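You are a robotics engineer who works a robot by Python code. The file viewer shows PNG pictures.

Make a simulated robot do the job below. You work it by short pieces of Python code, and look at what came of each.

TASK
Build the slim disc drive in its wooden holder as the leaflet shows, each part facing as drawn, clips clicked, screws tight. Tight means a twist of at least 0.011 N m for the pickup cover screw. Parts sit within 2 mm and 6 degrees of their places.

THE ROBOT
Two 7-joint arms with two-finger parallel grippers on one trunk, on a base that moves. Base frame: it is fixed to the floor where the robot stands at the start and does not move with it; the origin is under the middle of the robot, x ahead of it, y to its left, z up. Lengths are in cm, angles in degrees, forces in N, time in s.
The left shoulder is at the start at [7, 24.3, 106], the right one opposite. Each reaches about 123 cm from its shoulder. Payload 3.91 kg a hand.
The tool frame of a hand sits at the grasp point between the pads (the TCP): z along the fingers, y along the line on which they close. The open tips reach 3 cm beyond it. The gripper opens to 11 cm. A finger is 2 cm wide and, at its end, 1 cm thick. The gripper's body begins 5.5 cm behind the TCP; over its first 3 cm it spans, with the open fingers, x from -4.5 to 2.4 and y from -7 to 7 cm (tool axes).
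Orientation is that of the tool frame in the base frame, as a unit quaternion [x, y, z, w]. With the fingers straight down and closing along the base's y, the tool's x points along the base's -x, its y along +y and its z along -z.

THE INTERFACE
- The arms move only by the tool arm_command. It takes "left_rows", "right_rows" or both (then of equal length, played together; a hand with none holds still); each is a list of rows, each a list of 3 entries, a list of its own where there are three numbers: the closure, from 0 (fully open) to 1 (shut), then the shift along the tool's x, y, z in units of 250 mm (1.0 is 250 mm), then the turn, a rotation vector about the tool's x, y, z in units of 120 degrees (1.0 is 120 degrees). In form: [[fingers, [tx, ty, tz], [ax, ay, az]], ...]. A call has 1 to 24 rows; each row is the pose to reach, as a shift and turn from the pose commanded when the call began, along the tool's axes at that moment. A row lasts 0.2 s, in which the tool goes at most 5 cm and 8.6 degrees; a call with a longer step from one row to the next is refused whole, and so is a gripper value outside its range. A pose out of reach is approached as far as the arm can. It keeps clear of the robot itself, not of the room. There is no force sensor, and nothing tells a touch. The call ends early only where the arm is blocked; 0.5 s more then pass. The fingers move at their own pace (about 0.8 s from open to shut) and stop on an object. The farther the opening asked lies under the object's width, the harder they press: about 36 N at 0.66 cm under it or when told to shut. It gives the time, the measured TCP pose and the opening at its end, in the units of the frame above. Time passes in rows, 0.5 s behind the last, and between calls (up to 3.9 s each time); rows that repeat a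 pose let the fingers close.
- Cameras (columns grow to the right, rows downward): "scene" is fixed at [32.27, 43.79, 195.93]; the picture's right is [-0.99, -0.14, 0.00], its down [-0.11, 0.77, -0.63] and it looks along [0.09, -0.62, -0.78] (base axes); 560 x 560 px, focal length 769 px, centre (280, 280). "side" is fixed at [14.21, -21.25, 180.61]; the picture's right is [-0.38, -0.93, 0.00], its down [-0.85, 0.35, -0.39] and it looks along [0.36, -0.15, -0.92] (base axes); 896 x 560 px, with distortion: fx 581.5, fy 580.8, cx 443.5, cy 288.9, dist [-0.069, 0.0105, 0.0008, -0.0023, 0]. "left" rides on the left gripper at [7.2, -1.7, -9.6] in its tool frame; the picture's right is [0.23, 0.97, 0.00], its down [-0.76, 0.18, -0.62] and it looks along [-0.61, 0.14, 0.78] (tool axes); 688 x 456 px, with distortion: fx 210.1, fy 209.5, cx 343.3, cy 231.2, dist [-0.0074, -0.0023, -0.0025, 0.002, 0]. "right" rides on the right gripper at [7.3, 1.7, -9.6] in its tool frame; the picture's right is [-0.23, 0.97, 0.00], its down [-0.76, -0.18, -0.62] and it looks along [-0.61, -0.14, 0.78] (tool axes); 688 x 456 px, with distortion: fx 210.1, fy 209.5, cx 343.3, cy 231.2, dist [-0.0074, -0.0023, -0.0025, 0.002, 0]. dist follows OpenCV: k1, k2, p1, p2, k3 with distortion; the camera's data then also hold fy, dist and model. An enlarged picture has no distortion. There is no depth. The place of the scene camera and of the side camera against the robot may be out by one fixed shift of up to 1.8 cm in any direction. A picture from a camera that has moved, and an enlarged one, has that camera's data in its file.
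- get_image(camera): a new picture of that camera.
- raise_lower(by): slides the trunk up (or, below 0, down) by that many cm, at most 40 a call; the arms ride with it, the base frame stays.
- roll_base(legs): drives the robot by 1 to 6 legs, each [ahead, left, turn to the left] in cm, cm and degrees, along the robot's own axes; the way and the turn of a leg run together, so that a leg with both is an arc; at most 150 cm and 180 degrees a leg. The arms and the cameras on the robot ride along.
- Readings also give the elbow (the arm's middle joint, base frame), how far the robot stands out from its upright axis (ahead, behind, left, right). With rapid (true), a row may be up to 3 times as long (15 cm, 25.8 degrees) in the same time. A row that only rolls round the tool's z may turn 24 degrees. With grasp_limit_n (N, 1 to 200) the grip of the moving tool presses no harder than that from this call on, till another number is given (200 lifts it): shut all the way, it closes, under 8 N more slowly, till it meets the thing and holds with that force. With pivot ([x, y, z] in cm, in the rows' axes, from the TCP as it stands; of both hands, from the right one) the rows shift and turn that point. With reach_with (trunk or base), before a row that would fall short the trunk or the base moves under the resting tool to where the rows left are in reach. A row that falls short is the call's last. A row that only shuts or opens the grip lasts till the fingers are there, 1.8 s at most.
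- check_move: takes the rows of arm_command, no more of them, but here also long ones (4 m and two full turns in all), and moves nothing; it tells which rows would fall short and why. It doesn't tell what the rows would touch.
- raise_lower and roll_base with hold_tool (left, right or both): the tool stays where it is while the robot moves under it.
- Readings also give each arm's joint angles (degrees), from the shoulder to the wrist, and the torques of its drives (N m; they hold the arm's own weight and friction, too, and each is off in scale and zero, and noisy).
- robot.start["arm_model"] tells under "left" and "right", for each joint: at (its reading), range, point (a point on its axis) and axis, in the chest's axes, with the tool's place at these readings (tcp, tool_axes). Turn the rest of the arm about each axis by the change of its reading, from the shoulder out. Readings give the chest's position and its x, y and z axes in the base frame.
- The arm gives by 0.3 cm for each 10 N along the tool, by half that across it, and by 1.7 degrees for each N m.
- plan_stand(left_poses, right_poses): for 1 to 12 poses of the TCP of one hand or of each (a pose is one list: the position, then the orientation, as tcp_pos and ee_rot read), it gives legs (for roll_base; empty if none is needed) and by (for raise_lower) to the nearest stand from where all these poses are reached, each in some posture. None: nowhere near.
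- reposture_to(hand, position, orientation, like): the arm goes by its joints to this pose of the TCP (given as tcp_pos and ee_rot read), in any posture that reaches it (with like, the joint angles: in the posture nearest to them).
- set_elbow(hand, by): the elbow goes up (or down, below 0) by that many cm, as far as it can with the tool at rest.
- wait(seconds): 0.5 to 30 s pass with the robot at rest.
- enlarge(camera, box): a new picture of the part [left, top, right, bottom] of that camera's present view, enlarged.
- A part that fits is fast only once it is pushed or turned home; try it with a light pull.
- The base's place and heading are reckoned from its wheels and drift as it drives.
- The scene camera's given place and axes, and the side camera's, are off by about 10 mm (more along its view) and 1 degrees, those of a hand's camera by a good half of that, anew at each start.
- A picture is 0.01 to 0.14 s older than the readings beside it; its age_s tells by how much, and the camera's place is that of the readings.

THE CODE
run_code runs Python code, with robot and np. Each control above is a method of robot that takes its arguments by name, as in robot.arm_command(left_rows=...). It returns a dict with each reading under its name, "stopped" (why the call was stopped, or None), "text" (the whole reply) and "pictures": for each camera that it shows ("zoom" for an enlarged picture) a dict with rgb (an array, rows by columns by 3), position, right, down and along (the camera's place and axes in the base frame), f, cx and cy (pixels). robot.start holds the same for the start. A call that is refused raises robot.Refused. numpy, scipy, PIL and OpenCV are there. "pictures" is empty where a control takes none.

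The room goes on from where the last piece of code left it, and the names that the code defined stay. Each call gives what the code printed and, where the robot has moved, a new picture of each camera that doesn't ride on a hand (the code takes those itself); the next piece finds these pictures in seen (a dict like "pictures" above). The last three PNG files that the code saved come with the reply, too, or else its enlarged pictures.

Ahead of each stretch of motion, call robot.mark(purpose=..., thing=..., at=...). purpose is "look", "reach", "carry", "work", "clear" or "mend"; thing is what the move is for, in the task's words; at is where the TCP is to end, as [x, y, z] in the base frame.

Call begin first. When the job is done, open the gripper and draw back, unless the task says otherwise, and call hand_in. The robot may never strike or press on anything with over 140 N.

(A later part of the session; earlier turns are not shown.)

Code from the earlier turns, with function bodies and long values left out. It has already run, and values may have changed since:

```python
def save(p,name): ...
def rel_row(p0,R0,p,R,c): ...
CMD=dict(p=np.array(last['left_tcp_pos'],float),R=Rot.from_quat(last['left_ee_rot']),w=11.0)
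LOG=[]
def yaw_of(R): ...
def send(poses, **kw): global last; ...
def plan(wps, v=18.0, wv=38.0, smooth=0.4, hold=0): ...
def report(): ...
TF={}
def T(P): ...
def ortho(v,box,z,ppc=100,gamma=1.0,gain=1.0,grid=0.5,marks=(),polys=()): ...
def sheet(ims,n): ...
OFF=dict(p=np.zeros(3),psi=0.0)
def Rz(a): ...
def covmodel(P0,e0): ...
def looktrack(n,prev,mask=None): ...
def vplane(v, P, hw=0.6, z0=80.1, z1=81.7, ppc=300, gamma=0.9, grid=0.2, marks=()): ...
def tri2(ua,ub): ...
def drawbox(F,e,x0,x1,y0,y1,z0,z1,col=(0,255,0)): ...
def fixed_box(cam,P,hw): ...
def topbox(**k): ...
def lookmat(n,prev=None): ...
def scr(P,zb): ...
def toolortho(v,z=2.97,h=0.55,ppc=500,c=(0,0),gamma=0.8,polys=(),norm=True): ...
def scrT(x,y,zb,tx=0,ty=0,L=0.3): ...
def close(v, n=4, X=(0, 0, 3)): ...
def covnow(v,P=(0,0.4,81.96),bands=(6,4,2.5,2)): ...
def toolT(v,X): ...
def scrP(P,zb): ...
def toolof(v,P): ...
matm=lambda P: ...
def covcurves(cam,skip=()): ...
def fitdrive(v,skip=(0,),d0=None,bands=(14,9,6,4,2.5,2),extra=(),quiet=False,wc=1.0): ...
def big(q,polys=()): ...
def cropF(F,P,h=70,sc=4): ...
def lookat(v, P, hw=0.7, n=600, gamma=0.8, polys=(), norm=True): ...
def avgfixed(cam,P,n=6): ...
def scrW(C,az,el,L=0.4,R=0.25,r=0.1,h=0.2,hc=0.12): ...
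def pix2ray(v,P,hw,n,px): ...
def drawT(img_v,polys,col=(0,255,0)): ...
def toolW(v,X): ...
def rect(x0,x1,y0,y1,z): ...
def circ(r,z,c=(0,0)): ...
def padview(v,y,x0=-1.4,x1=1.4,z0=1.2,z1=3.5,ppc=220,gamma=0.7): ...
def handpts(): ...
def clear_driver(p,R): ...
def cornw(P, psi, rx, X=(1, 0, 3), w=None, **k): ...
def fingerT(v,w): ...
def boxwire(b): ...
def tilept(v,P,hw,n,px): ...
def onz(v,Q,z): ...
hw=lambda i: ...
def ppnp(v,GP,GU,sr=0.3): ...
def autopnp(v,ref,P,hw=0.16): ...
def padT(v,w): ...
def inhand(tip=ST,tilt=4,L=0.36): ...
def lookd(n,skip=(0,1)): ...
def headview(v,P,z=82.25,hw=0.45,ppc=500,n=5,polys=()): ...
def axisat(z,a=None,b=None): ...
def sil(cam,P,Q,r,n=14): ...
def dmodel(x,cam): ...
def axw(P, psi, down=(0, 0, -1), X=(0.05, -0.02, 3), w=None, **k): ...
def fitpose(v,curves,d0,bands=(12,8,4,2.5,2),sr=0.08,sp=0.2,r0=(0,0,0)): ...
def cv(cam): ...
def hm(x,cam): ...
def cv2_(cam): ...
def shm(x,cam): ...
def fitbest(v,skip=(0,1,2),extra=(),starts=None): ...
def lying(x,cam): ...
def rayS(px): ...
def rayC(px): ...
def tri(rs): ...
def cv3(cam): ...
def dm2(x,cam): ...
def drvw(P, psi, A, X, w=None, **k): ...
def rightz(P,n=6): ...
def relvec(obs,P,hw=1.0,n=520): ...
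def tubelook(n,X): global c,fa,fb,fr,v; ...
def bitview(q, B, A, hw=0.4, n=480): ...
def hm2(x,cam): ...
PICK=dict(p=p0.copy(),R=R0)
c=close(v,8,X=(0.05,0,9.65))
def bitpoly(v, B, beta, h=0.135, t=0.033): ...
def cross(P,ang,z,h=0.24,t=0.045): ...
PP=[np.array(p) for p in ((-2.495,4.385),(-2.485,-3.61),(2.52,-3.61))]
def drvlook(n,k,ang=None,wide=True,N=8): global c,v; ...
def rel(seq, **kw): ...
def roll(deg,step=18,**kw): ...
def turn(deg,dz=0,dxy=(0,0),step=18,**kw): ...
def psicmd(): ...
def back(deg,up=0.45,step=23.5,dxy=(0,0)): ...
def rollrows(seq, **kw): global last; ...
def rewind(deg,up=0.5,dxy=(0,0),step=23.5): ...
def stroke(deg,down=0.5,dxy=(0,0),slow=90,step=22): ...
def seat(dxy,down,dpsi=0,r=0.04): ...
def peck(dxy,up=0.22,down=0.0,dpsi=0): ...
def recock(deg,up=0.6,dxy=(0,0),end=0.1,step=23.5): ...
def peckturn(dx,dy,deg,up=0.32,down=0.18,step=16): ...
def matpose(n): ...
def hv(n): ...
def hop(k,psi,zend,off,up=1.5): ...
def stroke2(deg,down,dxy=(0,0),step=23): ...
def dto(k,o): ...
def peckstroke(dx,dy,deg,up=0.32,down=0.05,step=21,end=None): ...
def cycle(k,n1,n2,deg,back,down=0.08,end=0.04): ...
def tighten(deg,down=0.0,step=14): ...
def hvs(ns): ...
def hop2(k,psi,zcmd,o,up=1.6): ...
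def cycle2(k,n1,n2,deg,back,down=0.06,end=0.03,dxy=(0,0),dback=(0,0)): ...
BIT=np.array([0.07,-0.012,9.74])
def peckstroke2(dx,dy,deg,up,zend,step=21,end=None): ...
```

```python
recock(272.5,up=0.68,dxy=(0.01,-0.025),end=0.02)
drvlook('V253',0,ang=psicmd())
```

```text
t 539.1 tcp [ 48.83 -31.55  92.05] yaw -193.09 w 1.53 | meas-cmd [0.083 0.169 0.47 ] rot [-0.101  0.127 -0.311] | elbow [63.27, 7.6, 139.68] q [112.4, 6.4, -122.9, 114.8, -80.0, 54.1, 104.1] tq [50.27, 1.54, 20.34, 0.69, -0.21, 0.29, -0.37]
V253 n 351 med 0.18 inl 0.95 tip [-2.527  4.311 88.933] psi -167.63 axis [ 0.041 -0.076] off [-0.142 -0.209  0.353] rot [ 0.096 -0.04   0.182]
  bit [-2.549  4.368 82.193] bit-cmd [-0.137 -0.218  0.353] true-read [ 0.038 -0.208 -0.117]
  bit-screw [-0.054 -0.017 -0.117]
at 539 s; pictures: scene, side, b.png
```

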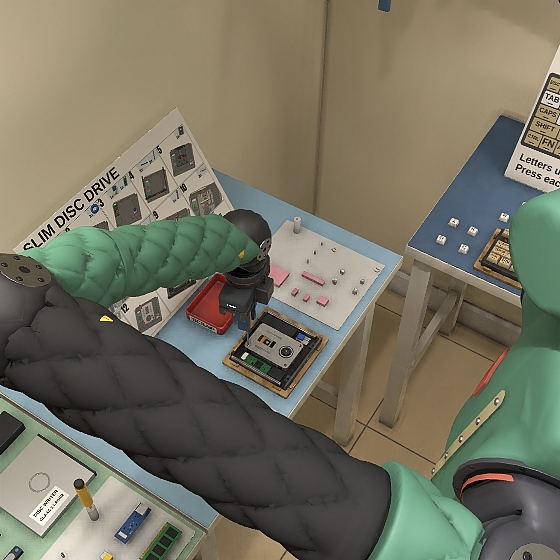

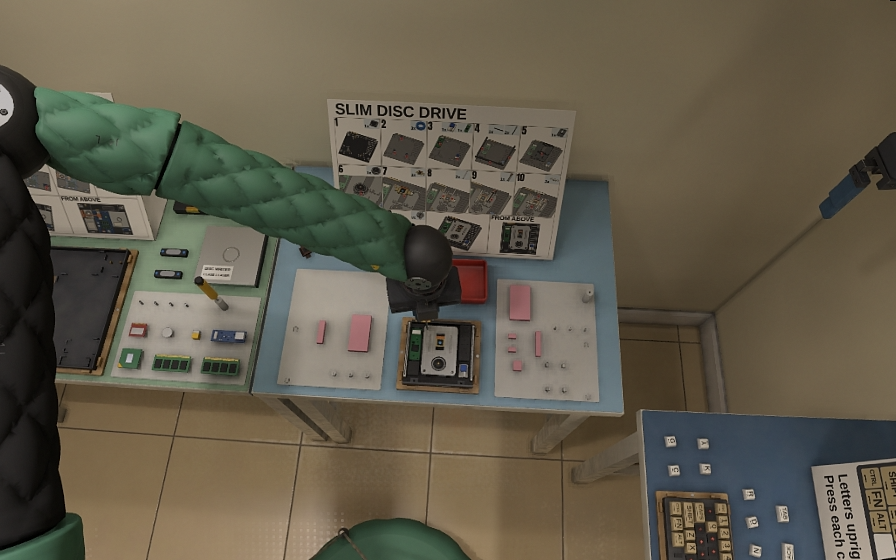

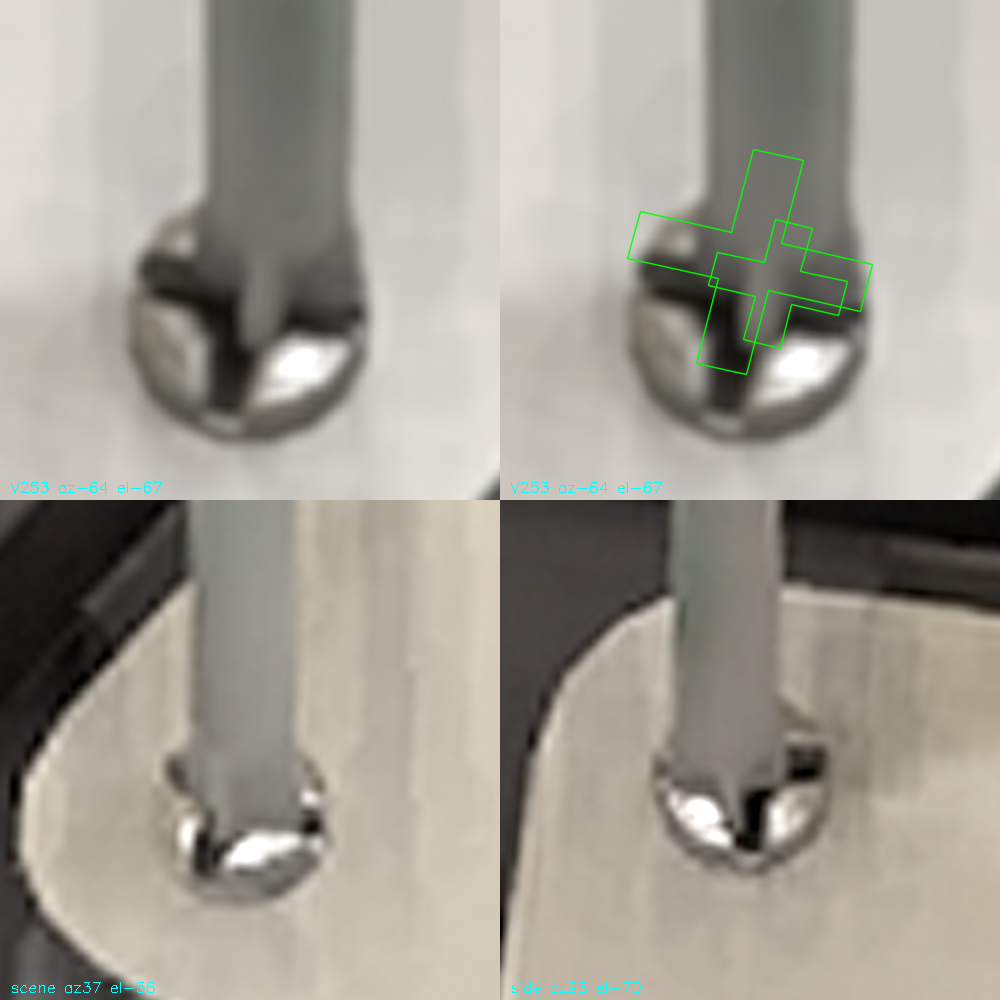

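```python
rollrows(peckstroke2(0.035,0.045,150,0.36,-0.1,step=18,end=(0.0,0.03)))
drvlook('V254',0,ang=psicmd()+2)
hvs(['V252','V254','V240'])
```

```text
t 542.0 tcp [ 48.77 -31.52  92.05] yaw 17.36 w 1.53 | meas-cmd [-0.004  0.212  0.57 ] rot [-0.175 -0.374  0.135] | elbow [65.76, 9.8, 134.34] q [105.8, 9.9, -116.7, 114.7, -85.7, 62.1, -43.9] tq [48.19, -0.27, 19.16, 1.97, -0.32, 0.37, -0.28]
V254 n 432 med 0.29 inl 0.82 tip [-2.521  4.428 88.926] psi 42.81 axis [-0.114  0.559] off [-0.136 -0.122  0.446] rot [ 0.037 -0.179  0.175]
  bit [-2.478  4.45  82.186] bit-cmd [-0.15  -0.056  0.446] true-read [ 0.053 -0.05  -0.124]
  bit-screw [ 0.017  0.065 -0.124]
at 542 s; pictures: scene, side, b.png, c.png
```

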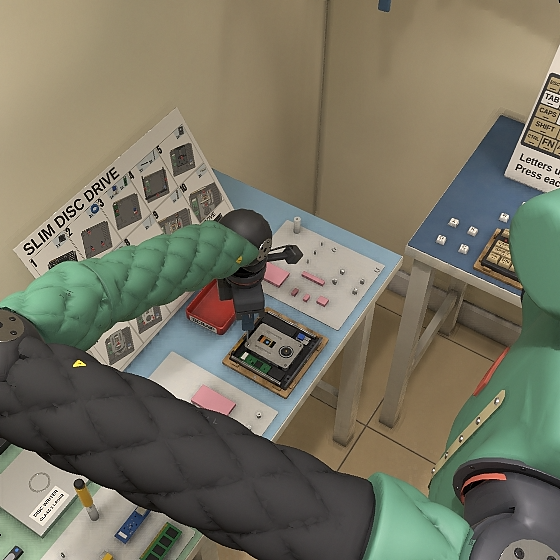

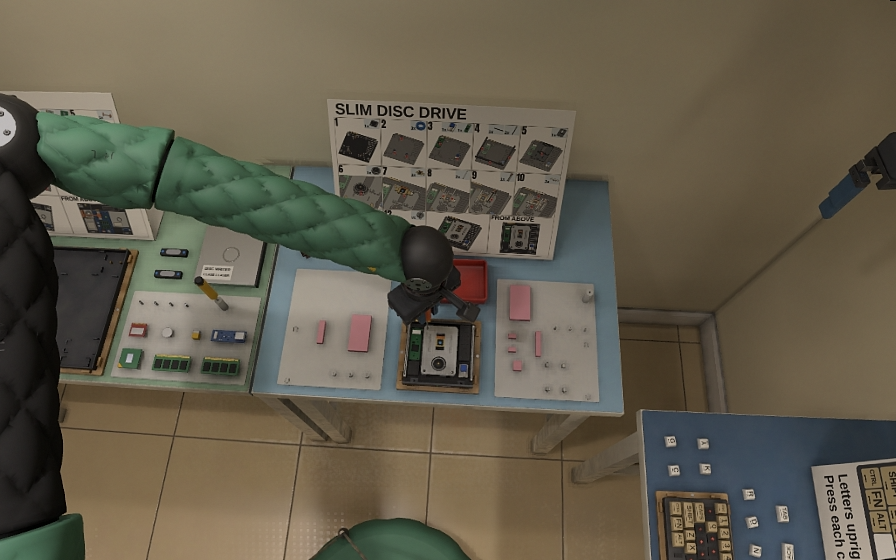

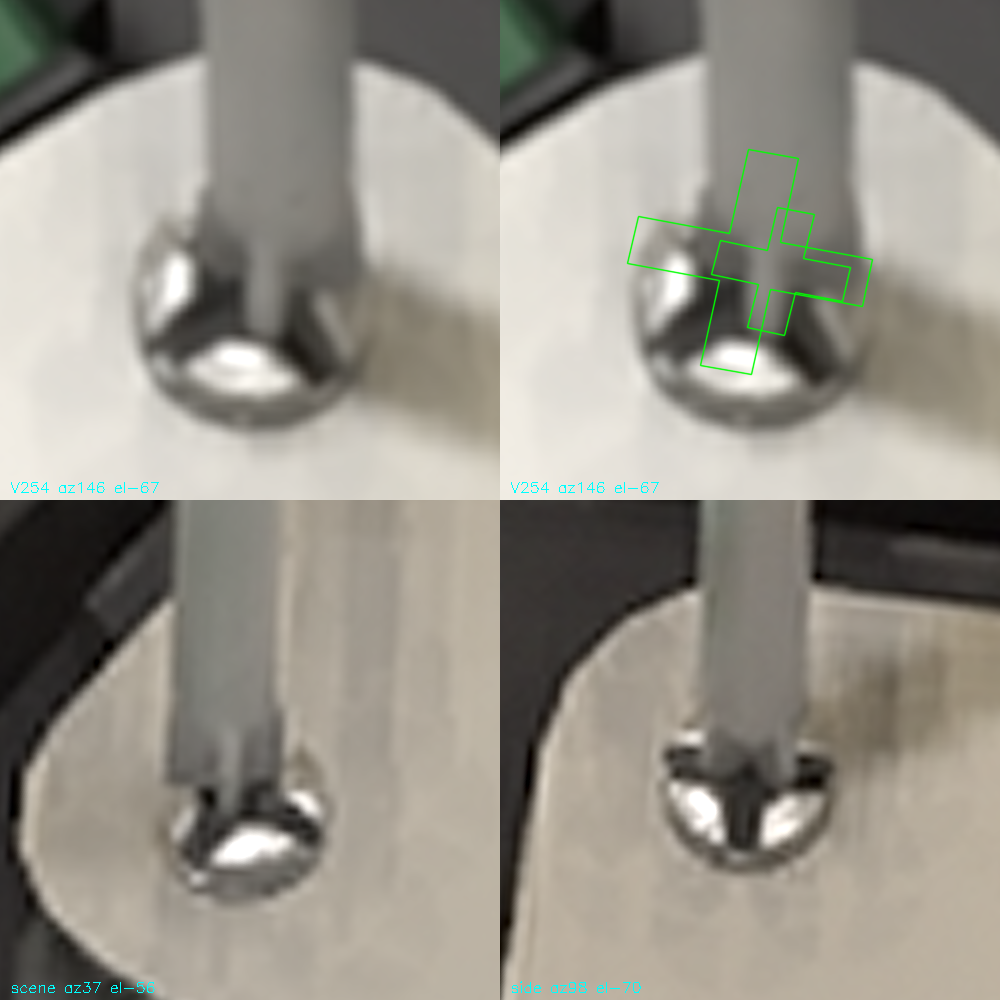

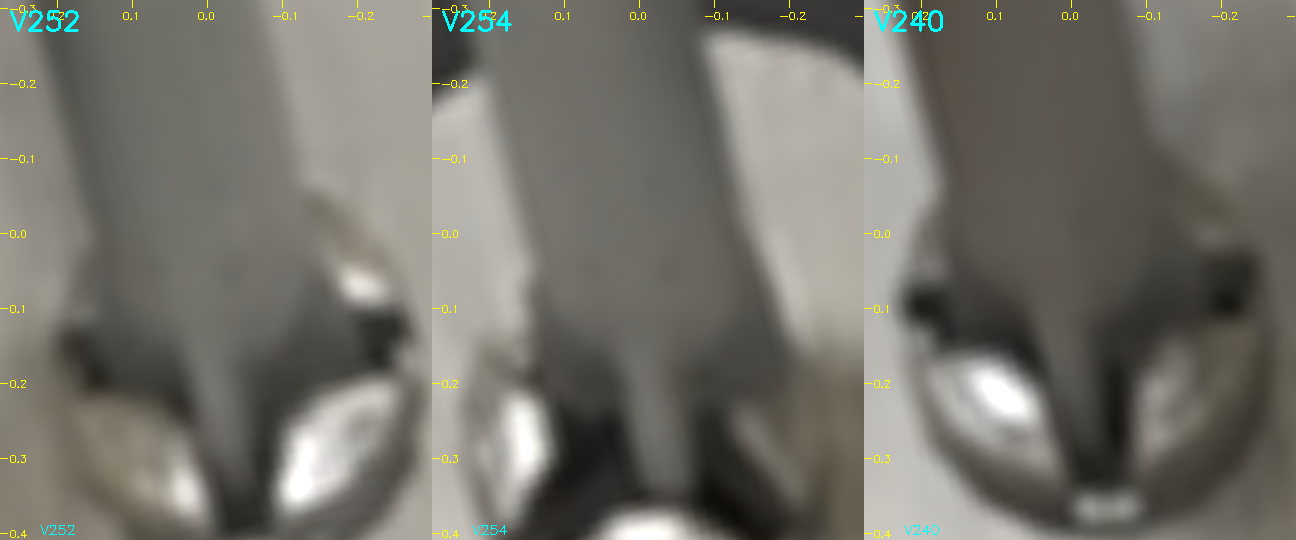

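```python
P=PP[0]+np.array([0.0,0.0])
o1=ortho(c,(P[0]-0.45,P[1]-0.45,P[0]+0.45,P[1]+0.45),82.13,ppc=550,gamma=0.8,grid=0.1,polys=[cross(P,5,82.13,t=0.05)])
fb=avgfixed('side',np.r_[P,82.15],6); fa=avgfixed('scene',np.r_[P,82.15],6)
o2=ortho(fb,(P[0]-0.45,P[1]-0.45,P[0]+0.45,P[1]+0.45),82.13,ppc=550,gamma=0.8,grid=0.1,polys=[cross(P,5,82.13,t=0.05)])
o3=ortho(fa,(P[0]-0.45,P[1]-0.45,P[0]+0.45,P[1]+0.45),82.13,ppc=550,gamma=0.8,grid=0.1,polys=[cross(P,5,82.13,t=0.05)])
save(sheet([np.array(o1),np.array(o2),np.array(o3)],3),'a.png')
print(T(CMD['p'])[:2]-PP[0])
```

```text
[0.11  0.165]
at 542 s; pictures: a.png
```

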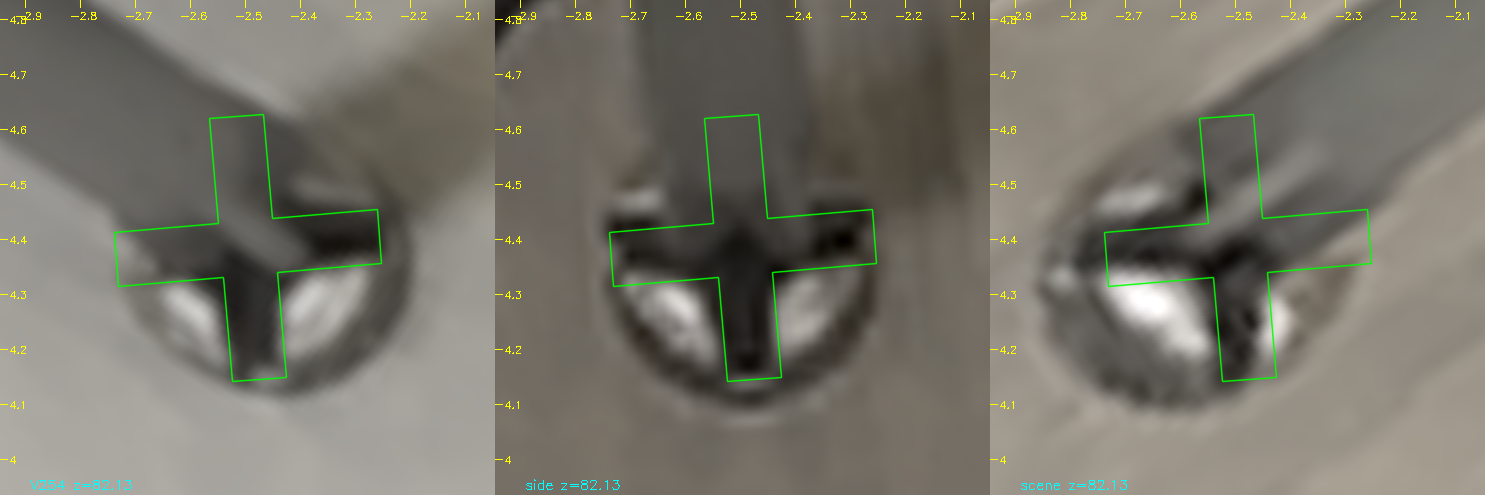

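```python
rollrows([(0,0,0.48,0),(-0.01,-0.03,0.58,-8),(-0.01,-0.03,0.58,-26),(-0.01,-0.03,0.58,-42),(-0.01,-0.03,0.45,-48.5),(-0.01,-0.03,0.11,-48.5)])
drvlook('V255',0,ang=1)
```

```text
t 543.6 tcp [ 48.71 -31.38  92.03] yaw 66.08 w 1.53 | meas-cmd [-0.041  0.33   0.44 ] rot [-0.062  0.096  0.35 ] | elbow [65.29, 9.76, 136.01] q [107.9, 9.2, -118.3, 114.9, -83.6, 59.9, 4.1] tq [51.82, 0.07, 22.8, 0.86, -0.2, -0.38, -0.35]
V255 n 512 med 0.23 inl 0.88 tip [-2.634  4.237 88.922] psi 91.35 axis [-0.131  0.325] off [-0.239 -0.283  0.332] rot [ 0.042 -0.446  0.   ]
  bit [-2.58   4.289 82.182] bit-cmd [-0.255 -0.245  0.332] true-read [ 0.036 -0.102 -0.108]
  bit-screw [-0.085 -0.096 -0.128]
at 544 s; pictures: scene, side, b.png
```

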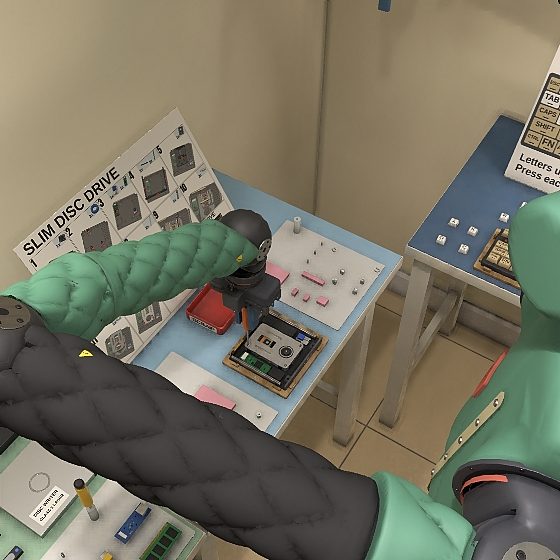

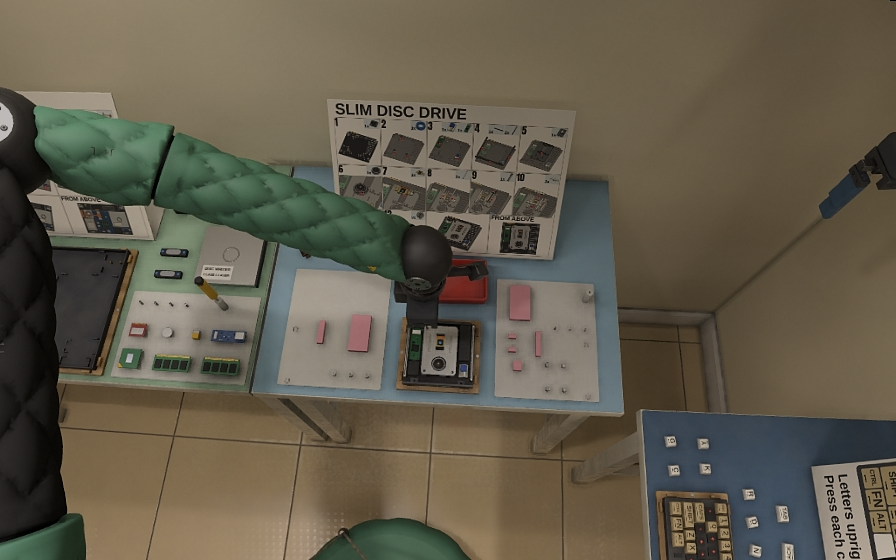

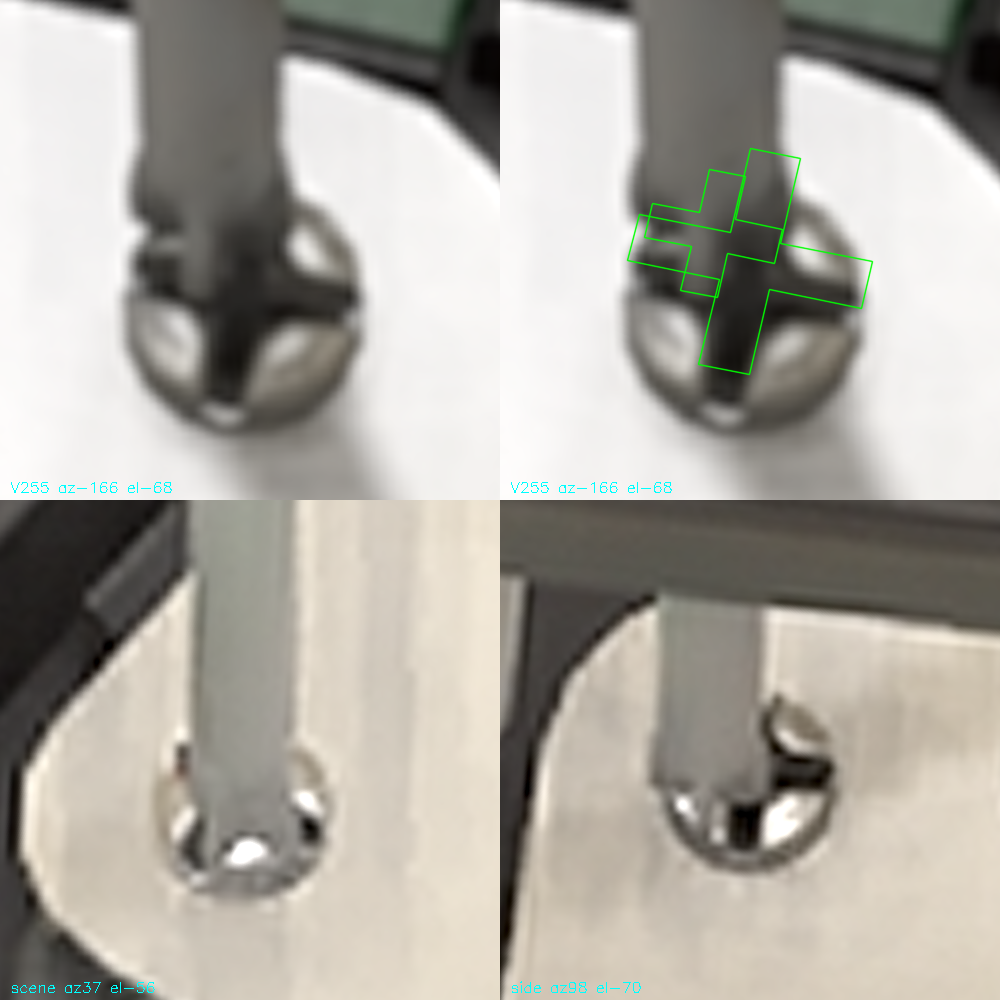

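```python
rollrows([(0.025,0.02,0.36,0),(0.075,0.065,0.38,0),(0.075,0.065,0.15,0),(0.075,0.065,-0.01,0)])
drvlook('V256',0,ang=1)
```

```text
t 544.7 tcp [ 48.61 -31.59  91.89] yaw 65.92 w 1.53 | meas-cmd [-0.168  0.215  0.31 ] rot [-0.221  0.13   0.192] | elbow [64.95, 9.66, 136.1] q [107.8, 9.2, -118.2, 114.8, -83.7, 59.9, 3.9] tq [53.01, 0.11, 24.64, 1.81, -0.25, -0.04, -0.39]
V256 n 509 med 0.24 inl 0.88 tip [-2.546  4.324 88.782] psi 91.14 axis [0.036 0.272] off [-0.226 -0.261  0.202] rot [ 0.072 -0.361 -0.056]
  bit [-2.472  4.369 82.042] bit-cmd [-0.222 -0.229  0.202] true-read [-0.117 -0.016 -0.108]
  bit-screw [ 0.023 -0.016 -0.268]
at 545 s; pictures: scene, side, b.png
```

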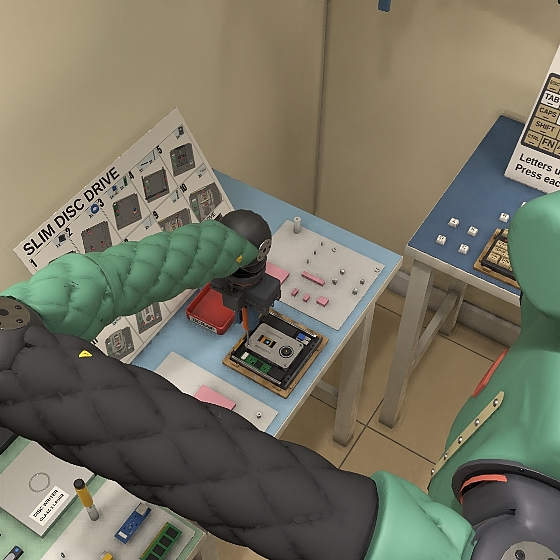

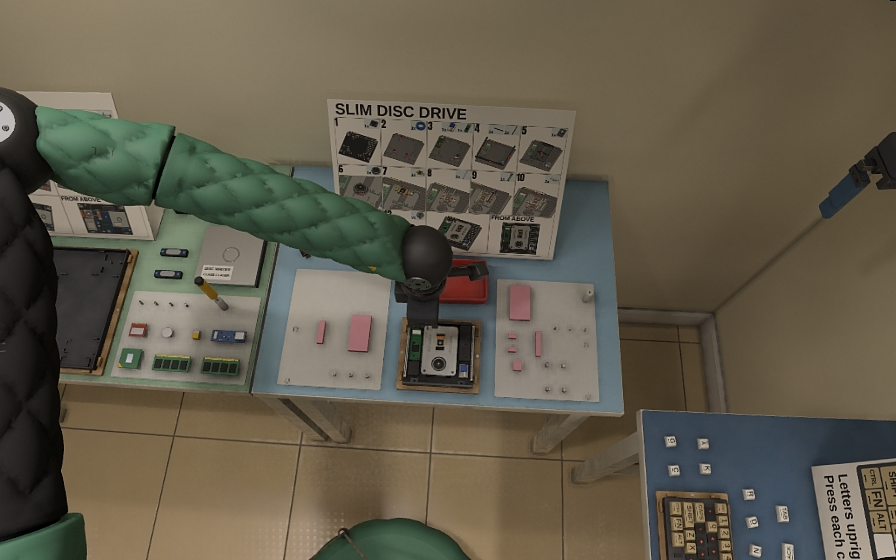

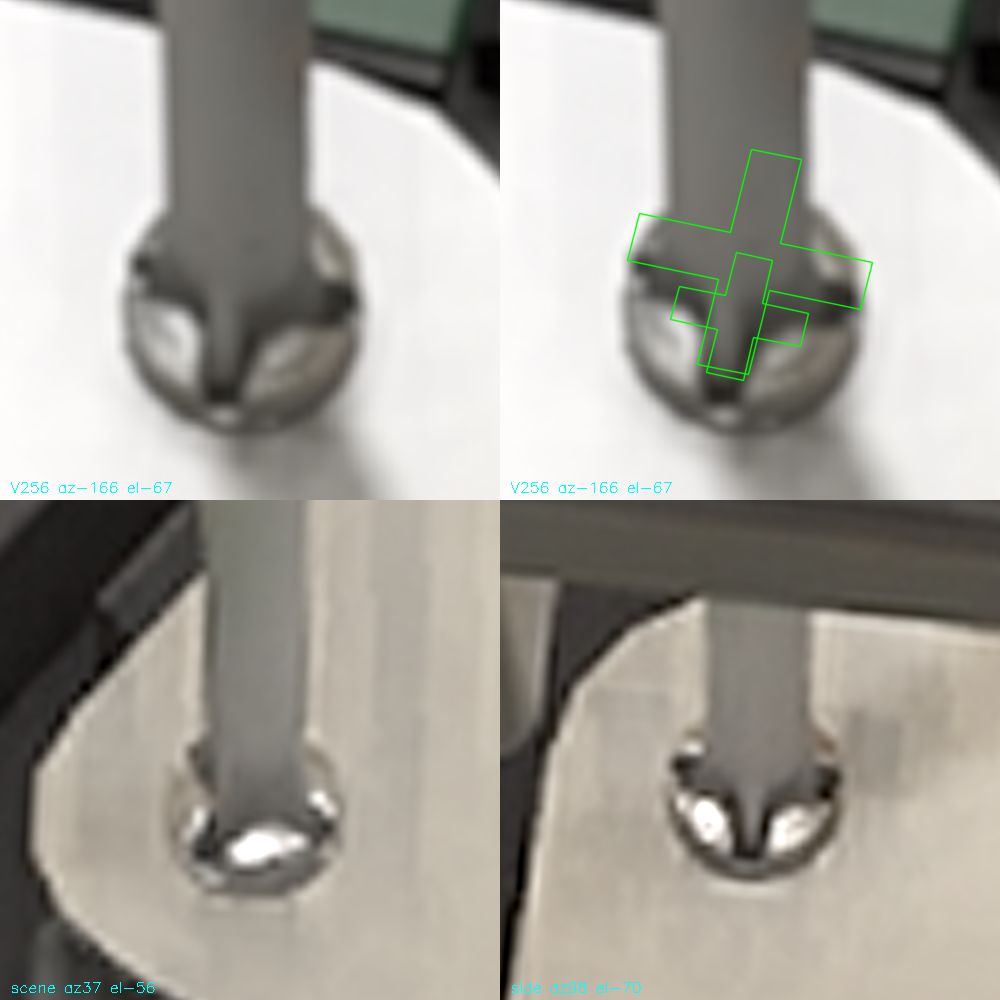

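```python
a_=[6]+list(np.linspace(6,110,10)[1:])
rollrows([(-0.05*min(1,x/50),-0.03*min(1,x/50),-0.16,x) for x in a_])
drvlook('V257',0,ang=psicmd()+6)
hvs(['V256','V257','V241'])
for n in ['V252','V254','V256','V257']:
    try: matpose(n)
    except Exception as e: print(n,e)
```

```text
t 547.2 tcp [ 48.65 -31.67  91.86] yaw -43.94 w 1.53 | meas-cmd [-0.122  0.077  0.44 ] rot [ 0.275 -0.236  0.33 ] | elbow [66.17, 9.92, 132.9] q [104.1, 10.4, -115.3, 114.5, -86.6, 64.0, -105.2] tq [52.81, -0.85, 23.38, 1.25, -0.33, -0.26, -0.58]
V257 n 524 med 0.32 inl 0.78 tip [-2.423  4.417 88.794] psi -18.23 axis [-0.434  0.239] off [-0.053 -0.138  0.374] rot [ 0.012 -0.169  0.437]
  bit [-2.485  4.375 82.054] bit-cmd [-0.103 -0.11   0.374] true-read [-0.017  0.001 -0.066]
  bit-screw [ 0.01  -0.01  -0.256]
V252 psi-cmd (mat) -0.04 tray yaw 0.01 tray shift [-0.03 -0.06  0.02]
V254 psi-cmd (mat) 0.14 tray yaw -0.17 tray shift [-0.02  0.   -0.01]
V256 psi-cmd (mat) 0.07 tray yaw -0.07 tray shift [0.02 0.01 0.  ]
V257 psi-cmd (mat) 0.30 tray yaw -0.47 tray shift [ 0.02  0.03 -0.02]
at 547 s; pictures: scene, side, b.png, c.png
```

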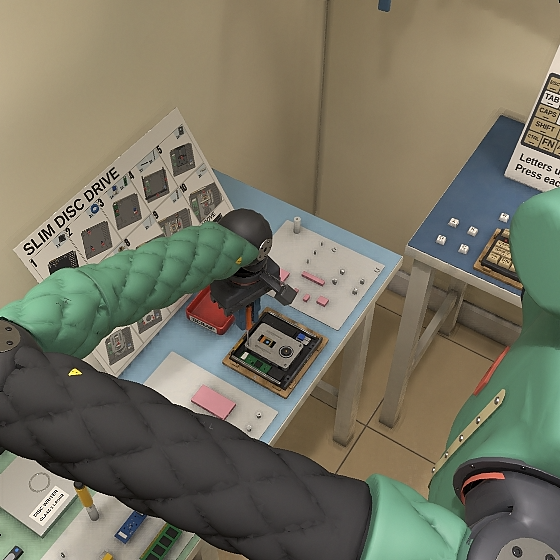

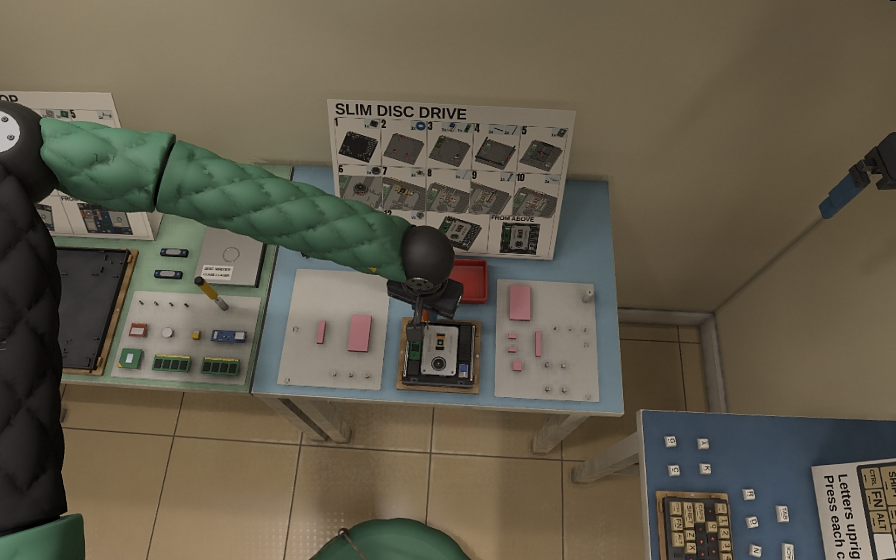

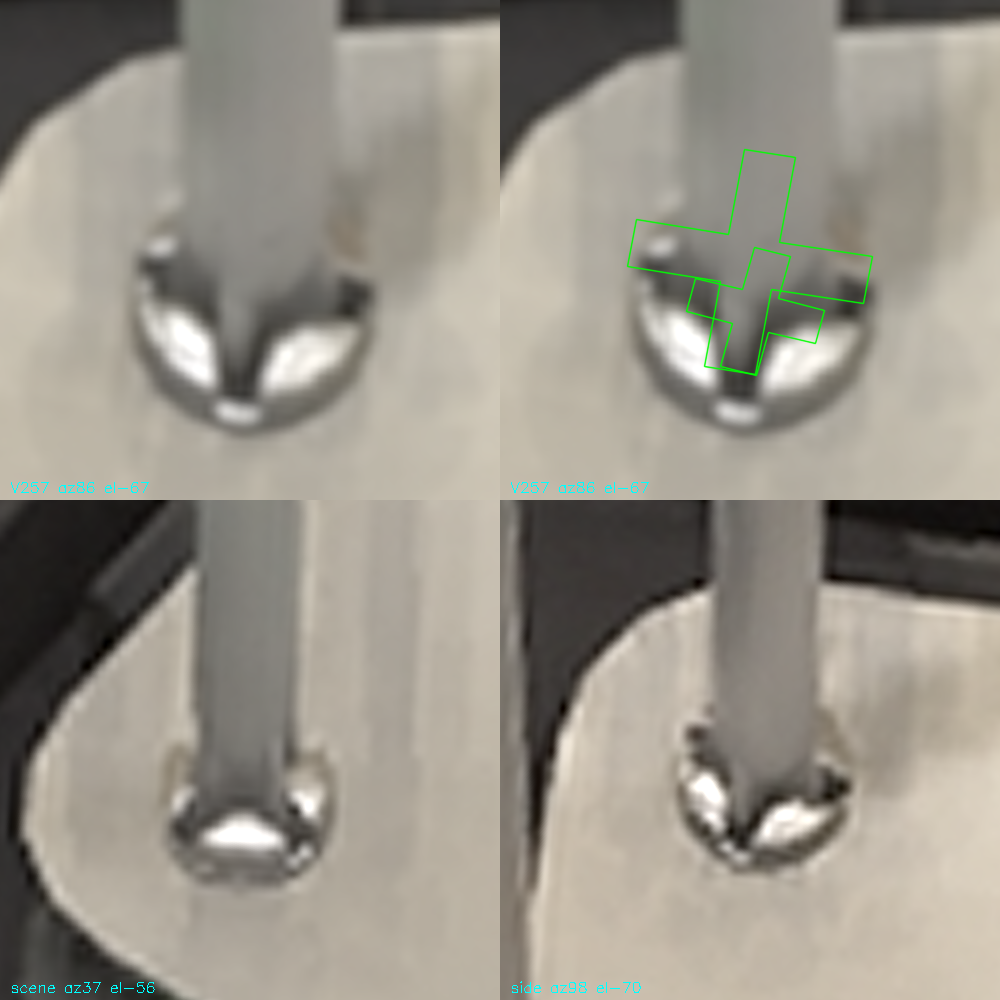

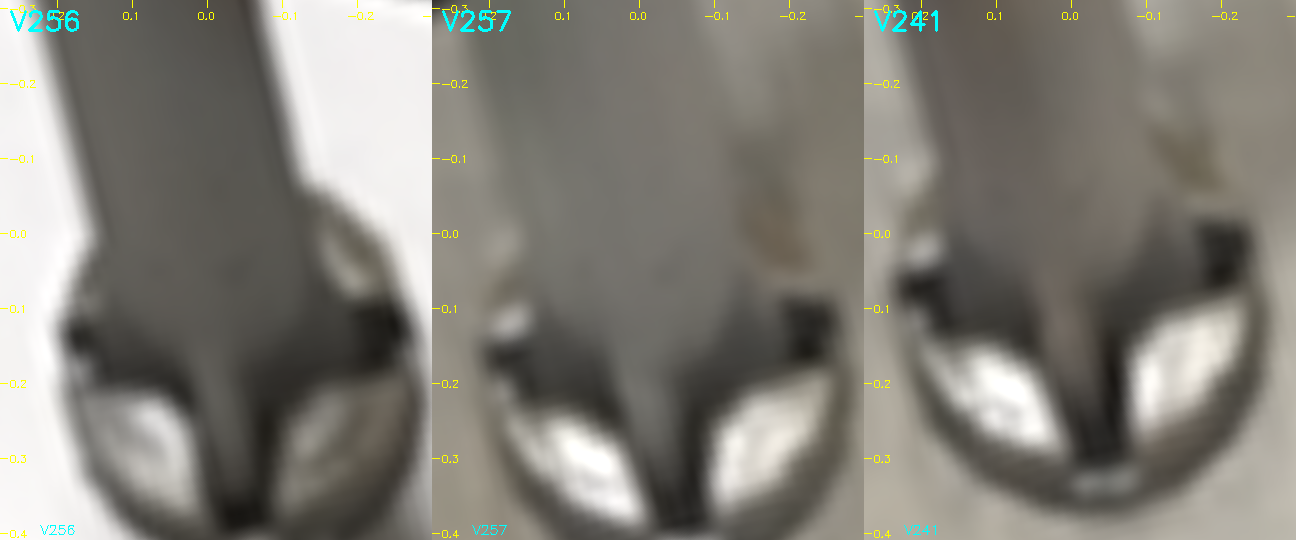

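```python
tighten(45,0.0,step=10)
drvlook('V258',0,ang=psicmd()+6)
hvs(['V257','V258','V241'])
matpose('V258')
```

```text
t 548.5 tcp [ 48.84 -31.63  91.8 ] yaw -88.38 w 1.53 | meas-cmd [0.068 0.117 0.38 ] rot [-0.163  0.161  0.894] | elbow [66.45, 10.88, 132.15] q [103.4, 11.3, -114.2, 114.7, -86.9, 64.8, -149.9] tq [52.75, 0.11, 21.62, 2.54, -0.54, 0.5, -0.41]
V258 n 515 med 0.27 inl 0.85 tip [-2.484  4.439 88.792] psi -62.60 axis [ 0.187 -0.073] off [-0.114 -0.116  0.372] rot [ 0.028 -0.012  0.504]
  bit [-2.518  4.388 82.052] bit-cmd [-0.091 -0.126  0.372] true-read [ 0.01  -0.123 -0.008]
  bit-screw [-0.023  0.003 -0.258]
V258 psi-cmd (mat) 0.93 tray yaw -0.47 tray shift [0.03 0.02 0.  ]
at 548 s; pictures: scene, side, b.png, c.png
```

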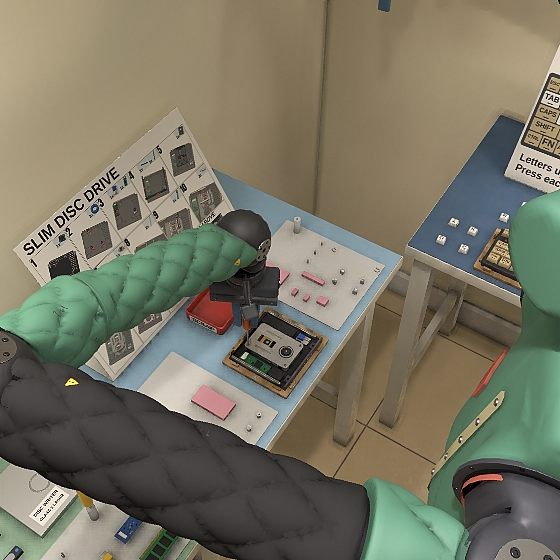

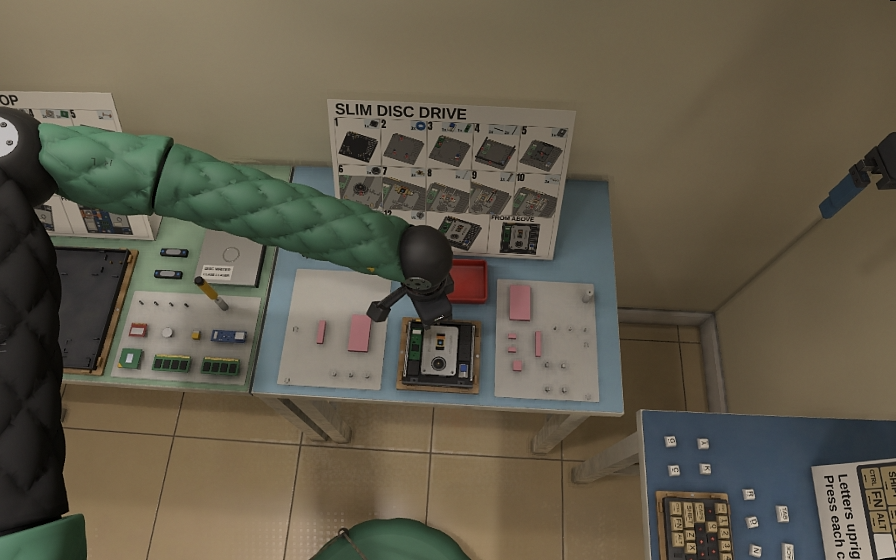

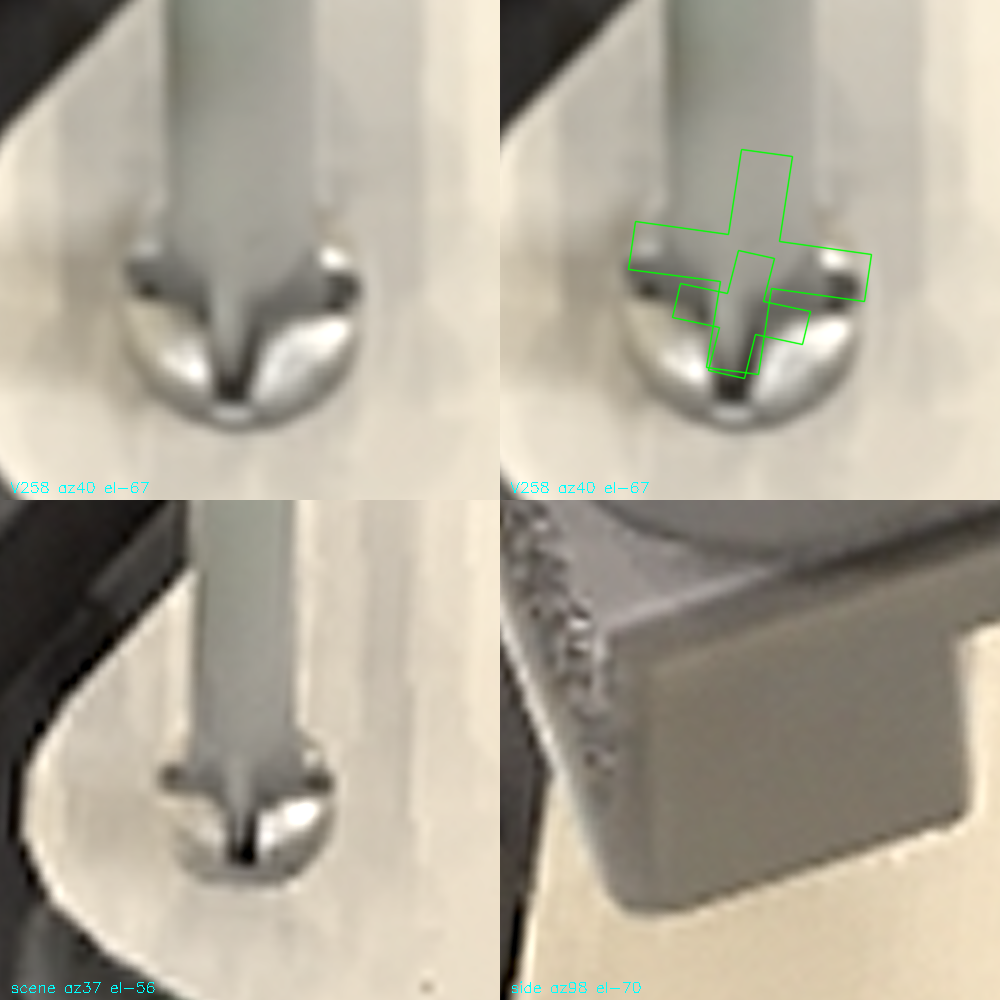

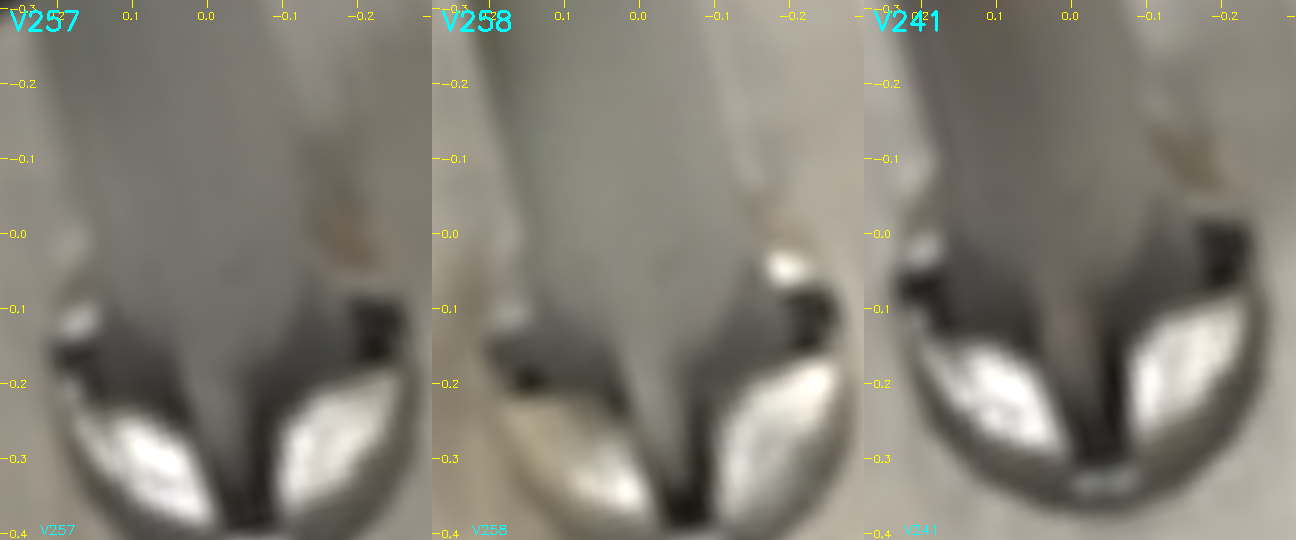

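```python
print(PICK)
for p,R,w,r in LOG:
    q=T(p)
    if q[0]>22 and q[1]>8: print(r['t'],np.round(q,2),'psi %.1f'%((yaw_of(R)-TF['yaw']+100)%360-100),'tilt %.1f'%np.degrees(np.arccos(-R.apply([0,0,1])[2])),'w',w,'q',r['left_joint angles'],'el',r['left_elbow'],'d',np.round(TF['R'].inv().apply(np.array(r['left_tcp_pos'])-p),2))
```

```text
{'p': array([ 43.42, -62.  ,  89.71]), 'R': Rotation.from_matrix(array([[ 0.997,  0.082,  0.   ],
                            [ 0.082, -0.997,  0.   ],
                            [ 0.   , -0.   , -1.   ]]))}
code402:5: RuntimeWarning: invalid value encountered in arccos
  if q[0]>22 and q[1]>8: print(r['t'],np.round(q,2),'psi %.1f'%((yaw_of(R)-TF['yaw']+100)%360-100),'tilt %.1f'%np.degrees(np.arccos(-R.apply([0,0,1])[2])),'w',w,'q',r['left_joint angles'],'el',r['left_elbow'],'d',np.round(TF['R'].inv().apply(np.array(r['left_tcp_pos'])-p),2))
326.5 [22.3  10.19 83.98] psi 77.0 tilt nan w 1.3 q [73.4, -10.3, -93.0, 81.9, -106.4, 87.4, -16.7] el [57.85, -7.89, 106.74] d [-0.01 -0.01  0.  ]
354.6 [27.41 12.47 89.78] psi 121.0 tilt 1.0 w 3.4 q [70.6, -16.9, -83.3, 74.1, -112.6, 96.8, 22.7] el [53.77, -12.45, 105.67] d [0.09 0.02 0.3 ]
356.9 [27.31 12.56 89.78] psi 121.0 tilt 1.0 w 0.0 q [70.6, -16.9, -83.1, 73.8, -112.3, 96.8, 22.4] el [53.97, -12.54, 105.43] d [ 0.03 -0.03  0.33]
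358.6 [27.39 12.51 94.58] psi 121.0 tilt 1.0 w 0.0 q [75.7, -16.6, -83.4, 75.4, -107.1, 97.1, 24.3] el [55.15, -12.61, 109.56] d [-0.24 -0.03  0.08]
372.1 [25.57 13.65 93.38] psi 239.6 tilt 44.8 w 0.8 q [62.9, -6.1, -72.2, 78.6, -86.7, 73.7, 129.0] el [56.89, -2.98, 98.71] d [-0.14 -0.1   0.17]
372.9 [25.61 13.74 92.34] psi 239.6 tilt 44.8 w 0.8 q [62.5, -6.3, -72.7, 77.7, -86.8, 73.5, 128.1] el [56.49, -3.46, 98.18] d [-0.09 -0.14  0.18]
374.6 [25.6  13.71 88.96] psi 239.6 tilt 44.8 w 2.8 q [60.7, -6.0, -73.8, 76.8, -87.5, 72.1, 126.1] el [56.08, -2.53, 96.76] d [-0.32 -0.12  0.2 ]
377.2 [27.37 12.6  89.71] psi 210.0 tilt nan w 2.8 q [78.6, -16.2, -91.6, 74.3, -101.4, 88.3, 113.9] el [55.62, -12.57, 112.06] d [-0.03  0.03  0.37]
378.4 [27.27 12.63 89.71] psi 210.0 tilt nan w 0.7 q [78.5, -16.1, -91.6, 74.3, -101.4, 88.3, 113.9] el [55.82, -12.51, 111.84] d [-0.1  -0.14  0.22]
379.9 [27.27 12.63 94.31] psi 210.0 tilt nan w 0.7 q [80.4, -16.0, -88.6, 75.4, -100.2, 91.2, 114.3] el [56.09, -12.5, 113.75] d [-0.09  0.02  0.25]
at 548 s; pictures: none, as the robot has not moved
```

```python
OFF['p']=np.array([-0.13,-0.12,0.15])
p0=CMD['p'].copy(); R0=CMD['R']
w1=dict(p=p0+[0,0,0.25],R=Rz(3)*R0,t=0.35)
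w2=dict(p=p0+[0,0,1.4],R=Rz(4)*R0,t=0.35)
w3=axw([2.0,5.6,86.0],-48,X=BIT,v=14)
w4=axw([25.2,12.0,86.8],18,X=BIT,v=16)
w5=axw([27.18,12.5,85.8],22,X=BIT,v=7)
w6=axw([27.18,12.5,84.8],22,X=BIT,v=3)
ps=plan([w1,w2,w3,w4,w5,w6],wv=36)
print(len(ps))
for p,R,w in ps: print(np.round(T(p+R.apply(BIT)),2),round((yaw_of(R)-TF['yaw']+100)%360-100,1),w)
rows=[rel_row(CMD['p'],CMD['R'],p,R,np.clip(1-w/11.0,0,1)) for p,R,w in ps]
print(rows[0][0],float(np.clip(1-CMD['w']/11.0,0,1)),set(r[0] for r in rows))
print(robot.check_move(left_rows=rows[:24])['text'])
```

```text
20
[-2.43  4.51 81.72] -63.6 0.6999999999999998
[-2.43  4.51 81.83] -62.3 0.6999999999999998
[-2.43  4.51 82.17] -61.0 0.6999999999999998
[-2.27  4.55 82.79] -59.9 0.6999999999999998
[-1.13  4.85 83.82] -56.6 0.6999999999999998
[ 1.03  5.43 85.07] -50.9 0.6999999999999998
[ 3.45  6.08 85.81] -44.2 0.6999999999999998
[ 5.96  6.77 85.98] -37.1 0.6999999999999998
[ 8.47  7.46 86.07] -29.9 0.6999999999999998
[10.99  8.15 86.16] -22.8 0.6999999999999998
[13.51  8.85 86.24] -15.6 0.6999999999999998
[16.03  9.54 86.33] -8.5 0.6999999999999998
[18.55 10.24 86.42] -1.3 0.6999999999999998
[21.06 10.94 86.5 ] 5.9 0.6999999999999998
[23.54 11.62 86.57] 12.9 0.6999999999999998
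[25.53 12.16 86.37] 18.1 0.6999999999999998
[26.76 12.48 85.85] 20.9 0.6999999999999998
[27.27 12.61 85.25] 21.9 0.6999999999999998
[27.31 12.62 84.81] 22.0 0.6999999999999998
[27.31 12.62 84.65] 22.0 0.7
0.9363636363636364 0.9363636363636364 {0.9363636363636364}
every row is in reach
at 548 s; pictures: scene, side
```

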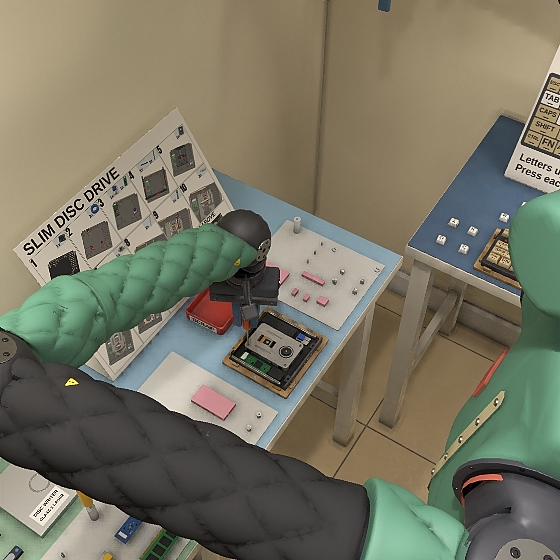

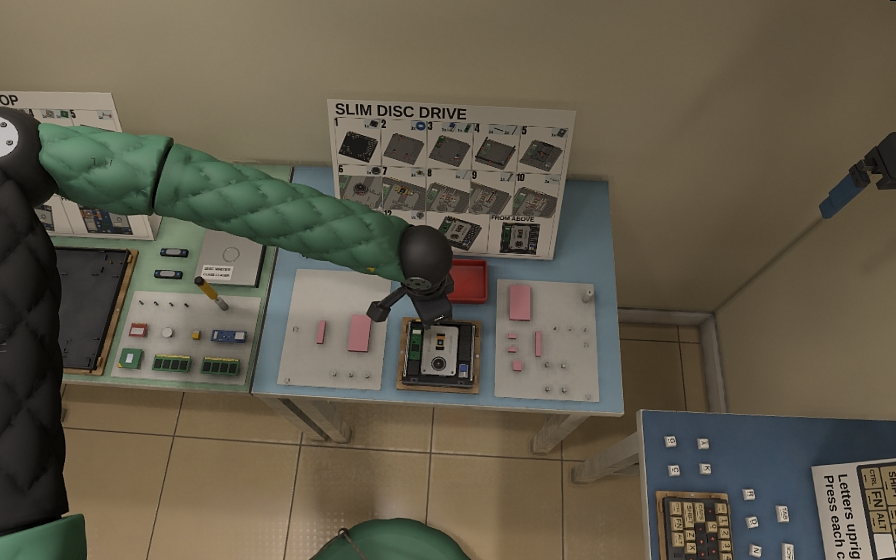

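```python
robot.mark(purpose='carry',thing='screwdriver back to its tube',at=[float(x) for x in axw([27.18,12.5,80.4],22,X=BIT)['p']])
send(ps); report()
tubelook('V259',BIT)
```

```text
t 552.9 tcp [ 43.45 -61.9   94.49] yaw -2.98 w 1.53 | meas-cmd [-0.014  0.122  0.1  ] rot [-0.003 -0.115  0.295] | elbow [53.84, -15.2, 131.09] q [103.0, -19.7, -111.3, 75.5, -71.1, 68.6, -75.2] tq [55.16, 5.72, 26.05, -2.96, -0.54, 0.08, -0.3]
by readings [27.199 12.573 84.75 ]
at 553 s; pictures: scene, side, b.png
```

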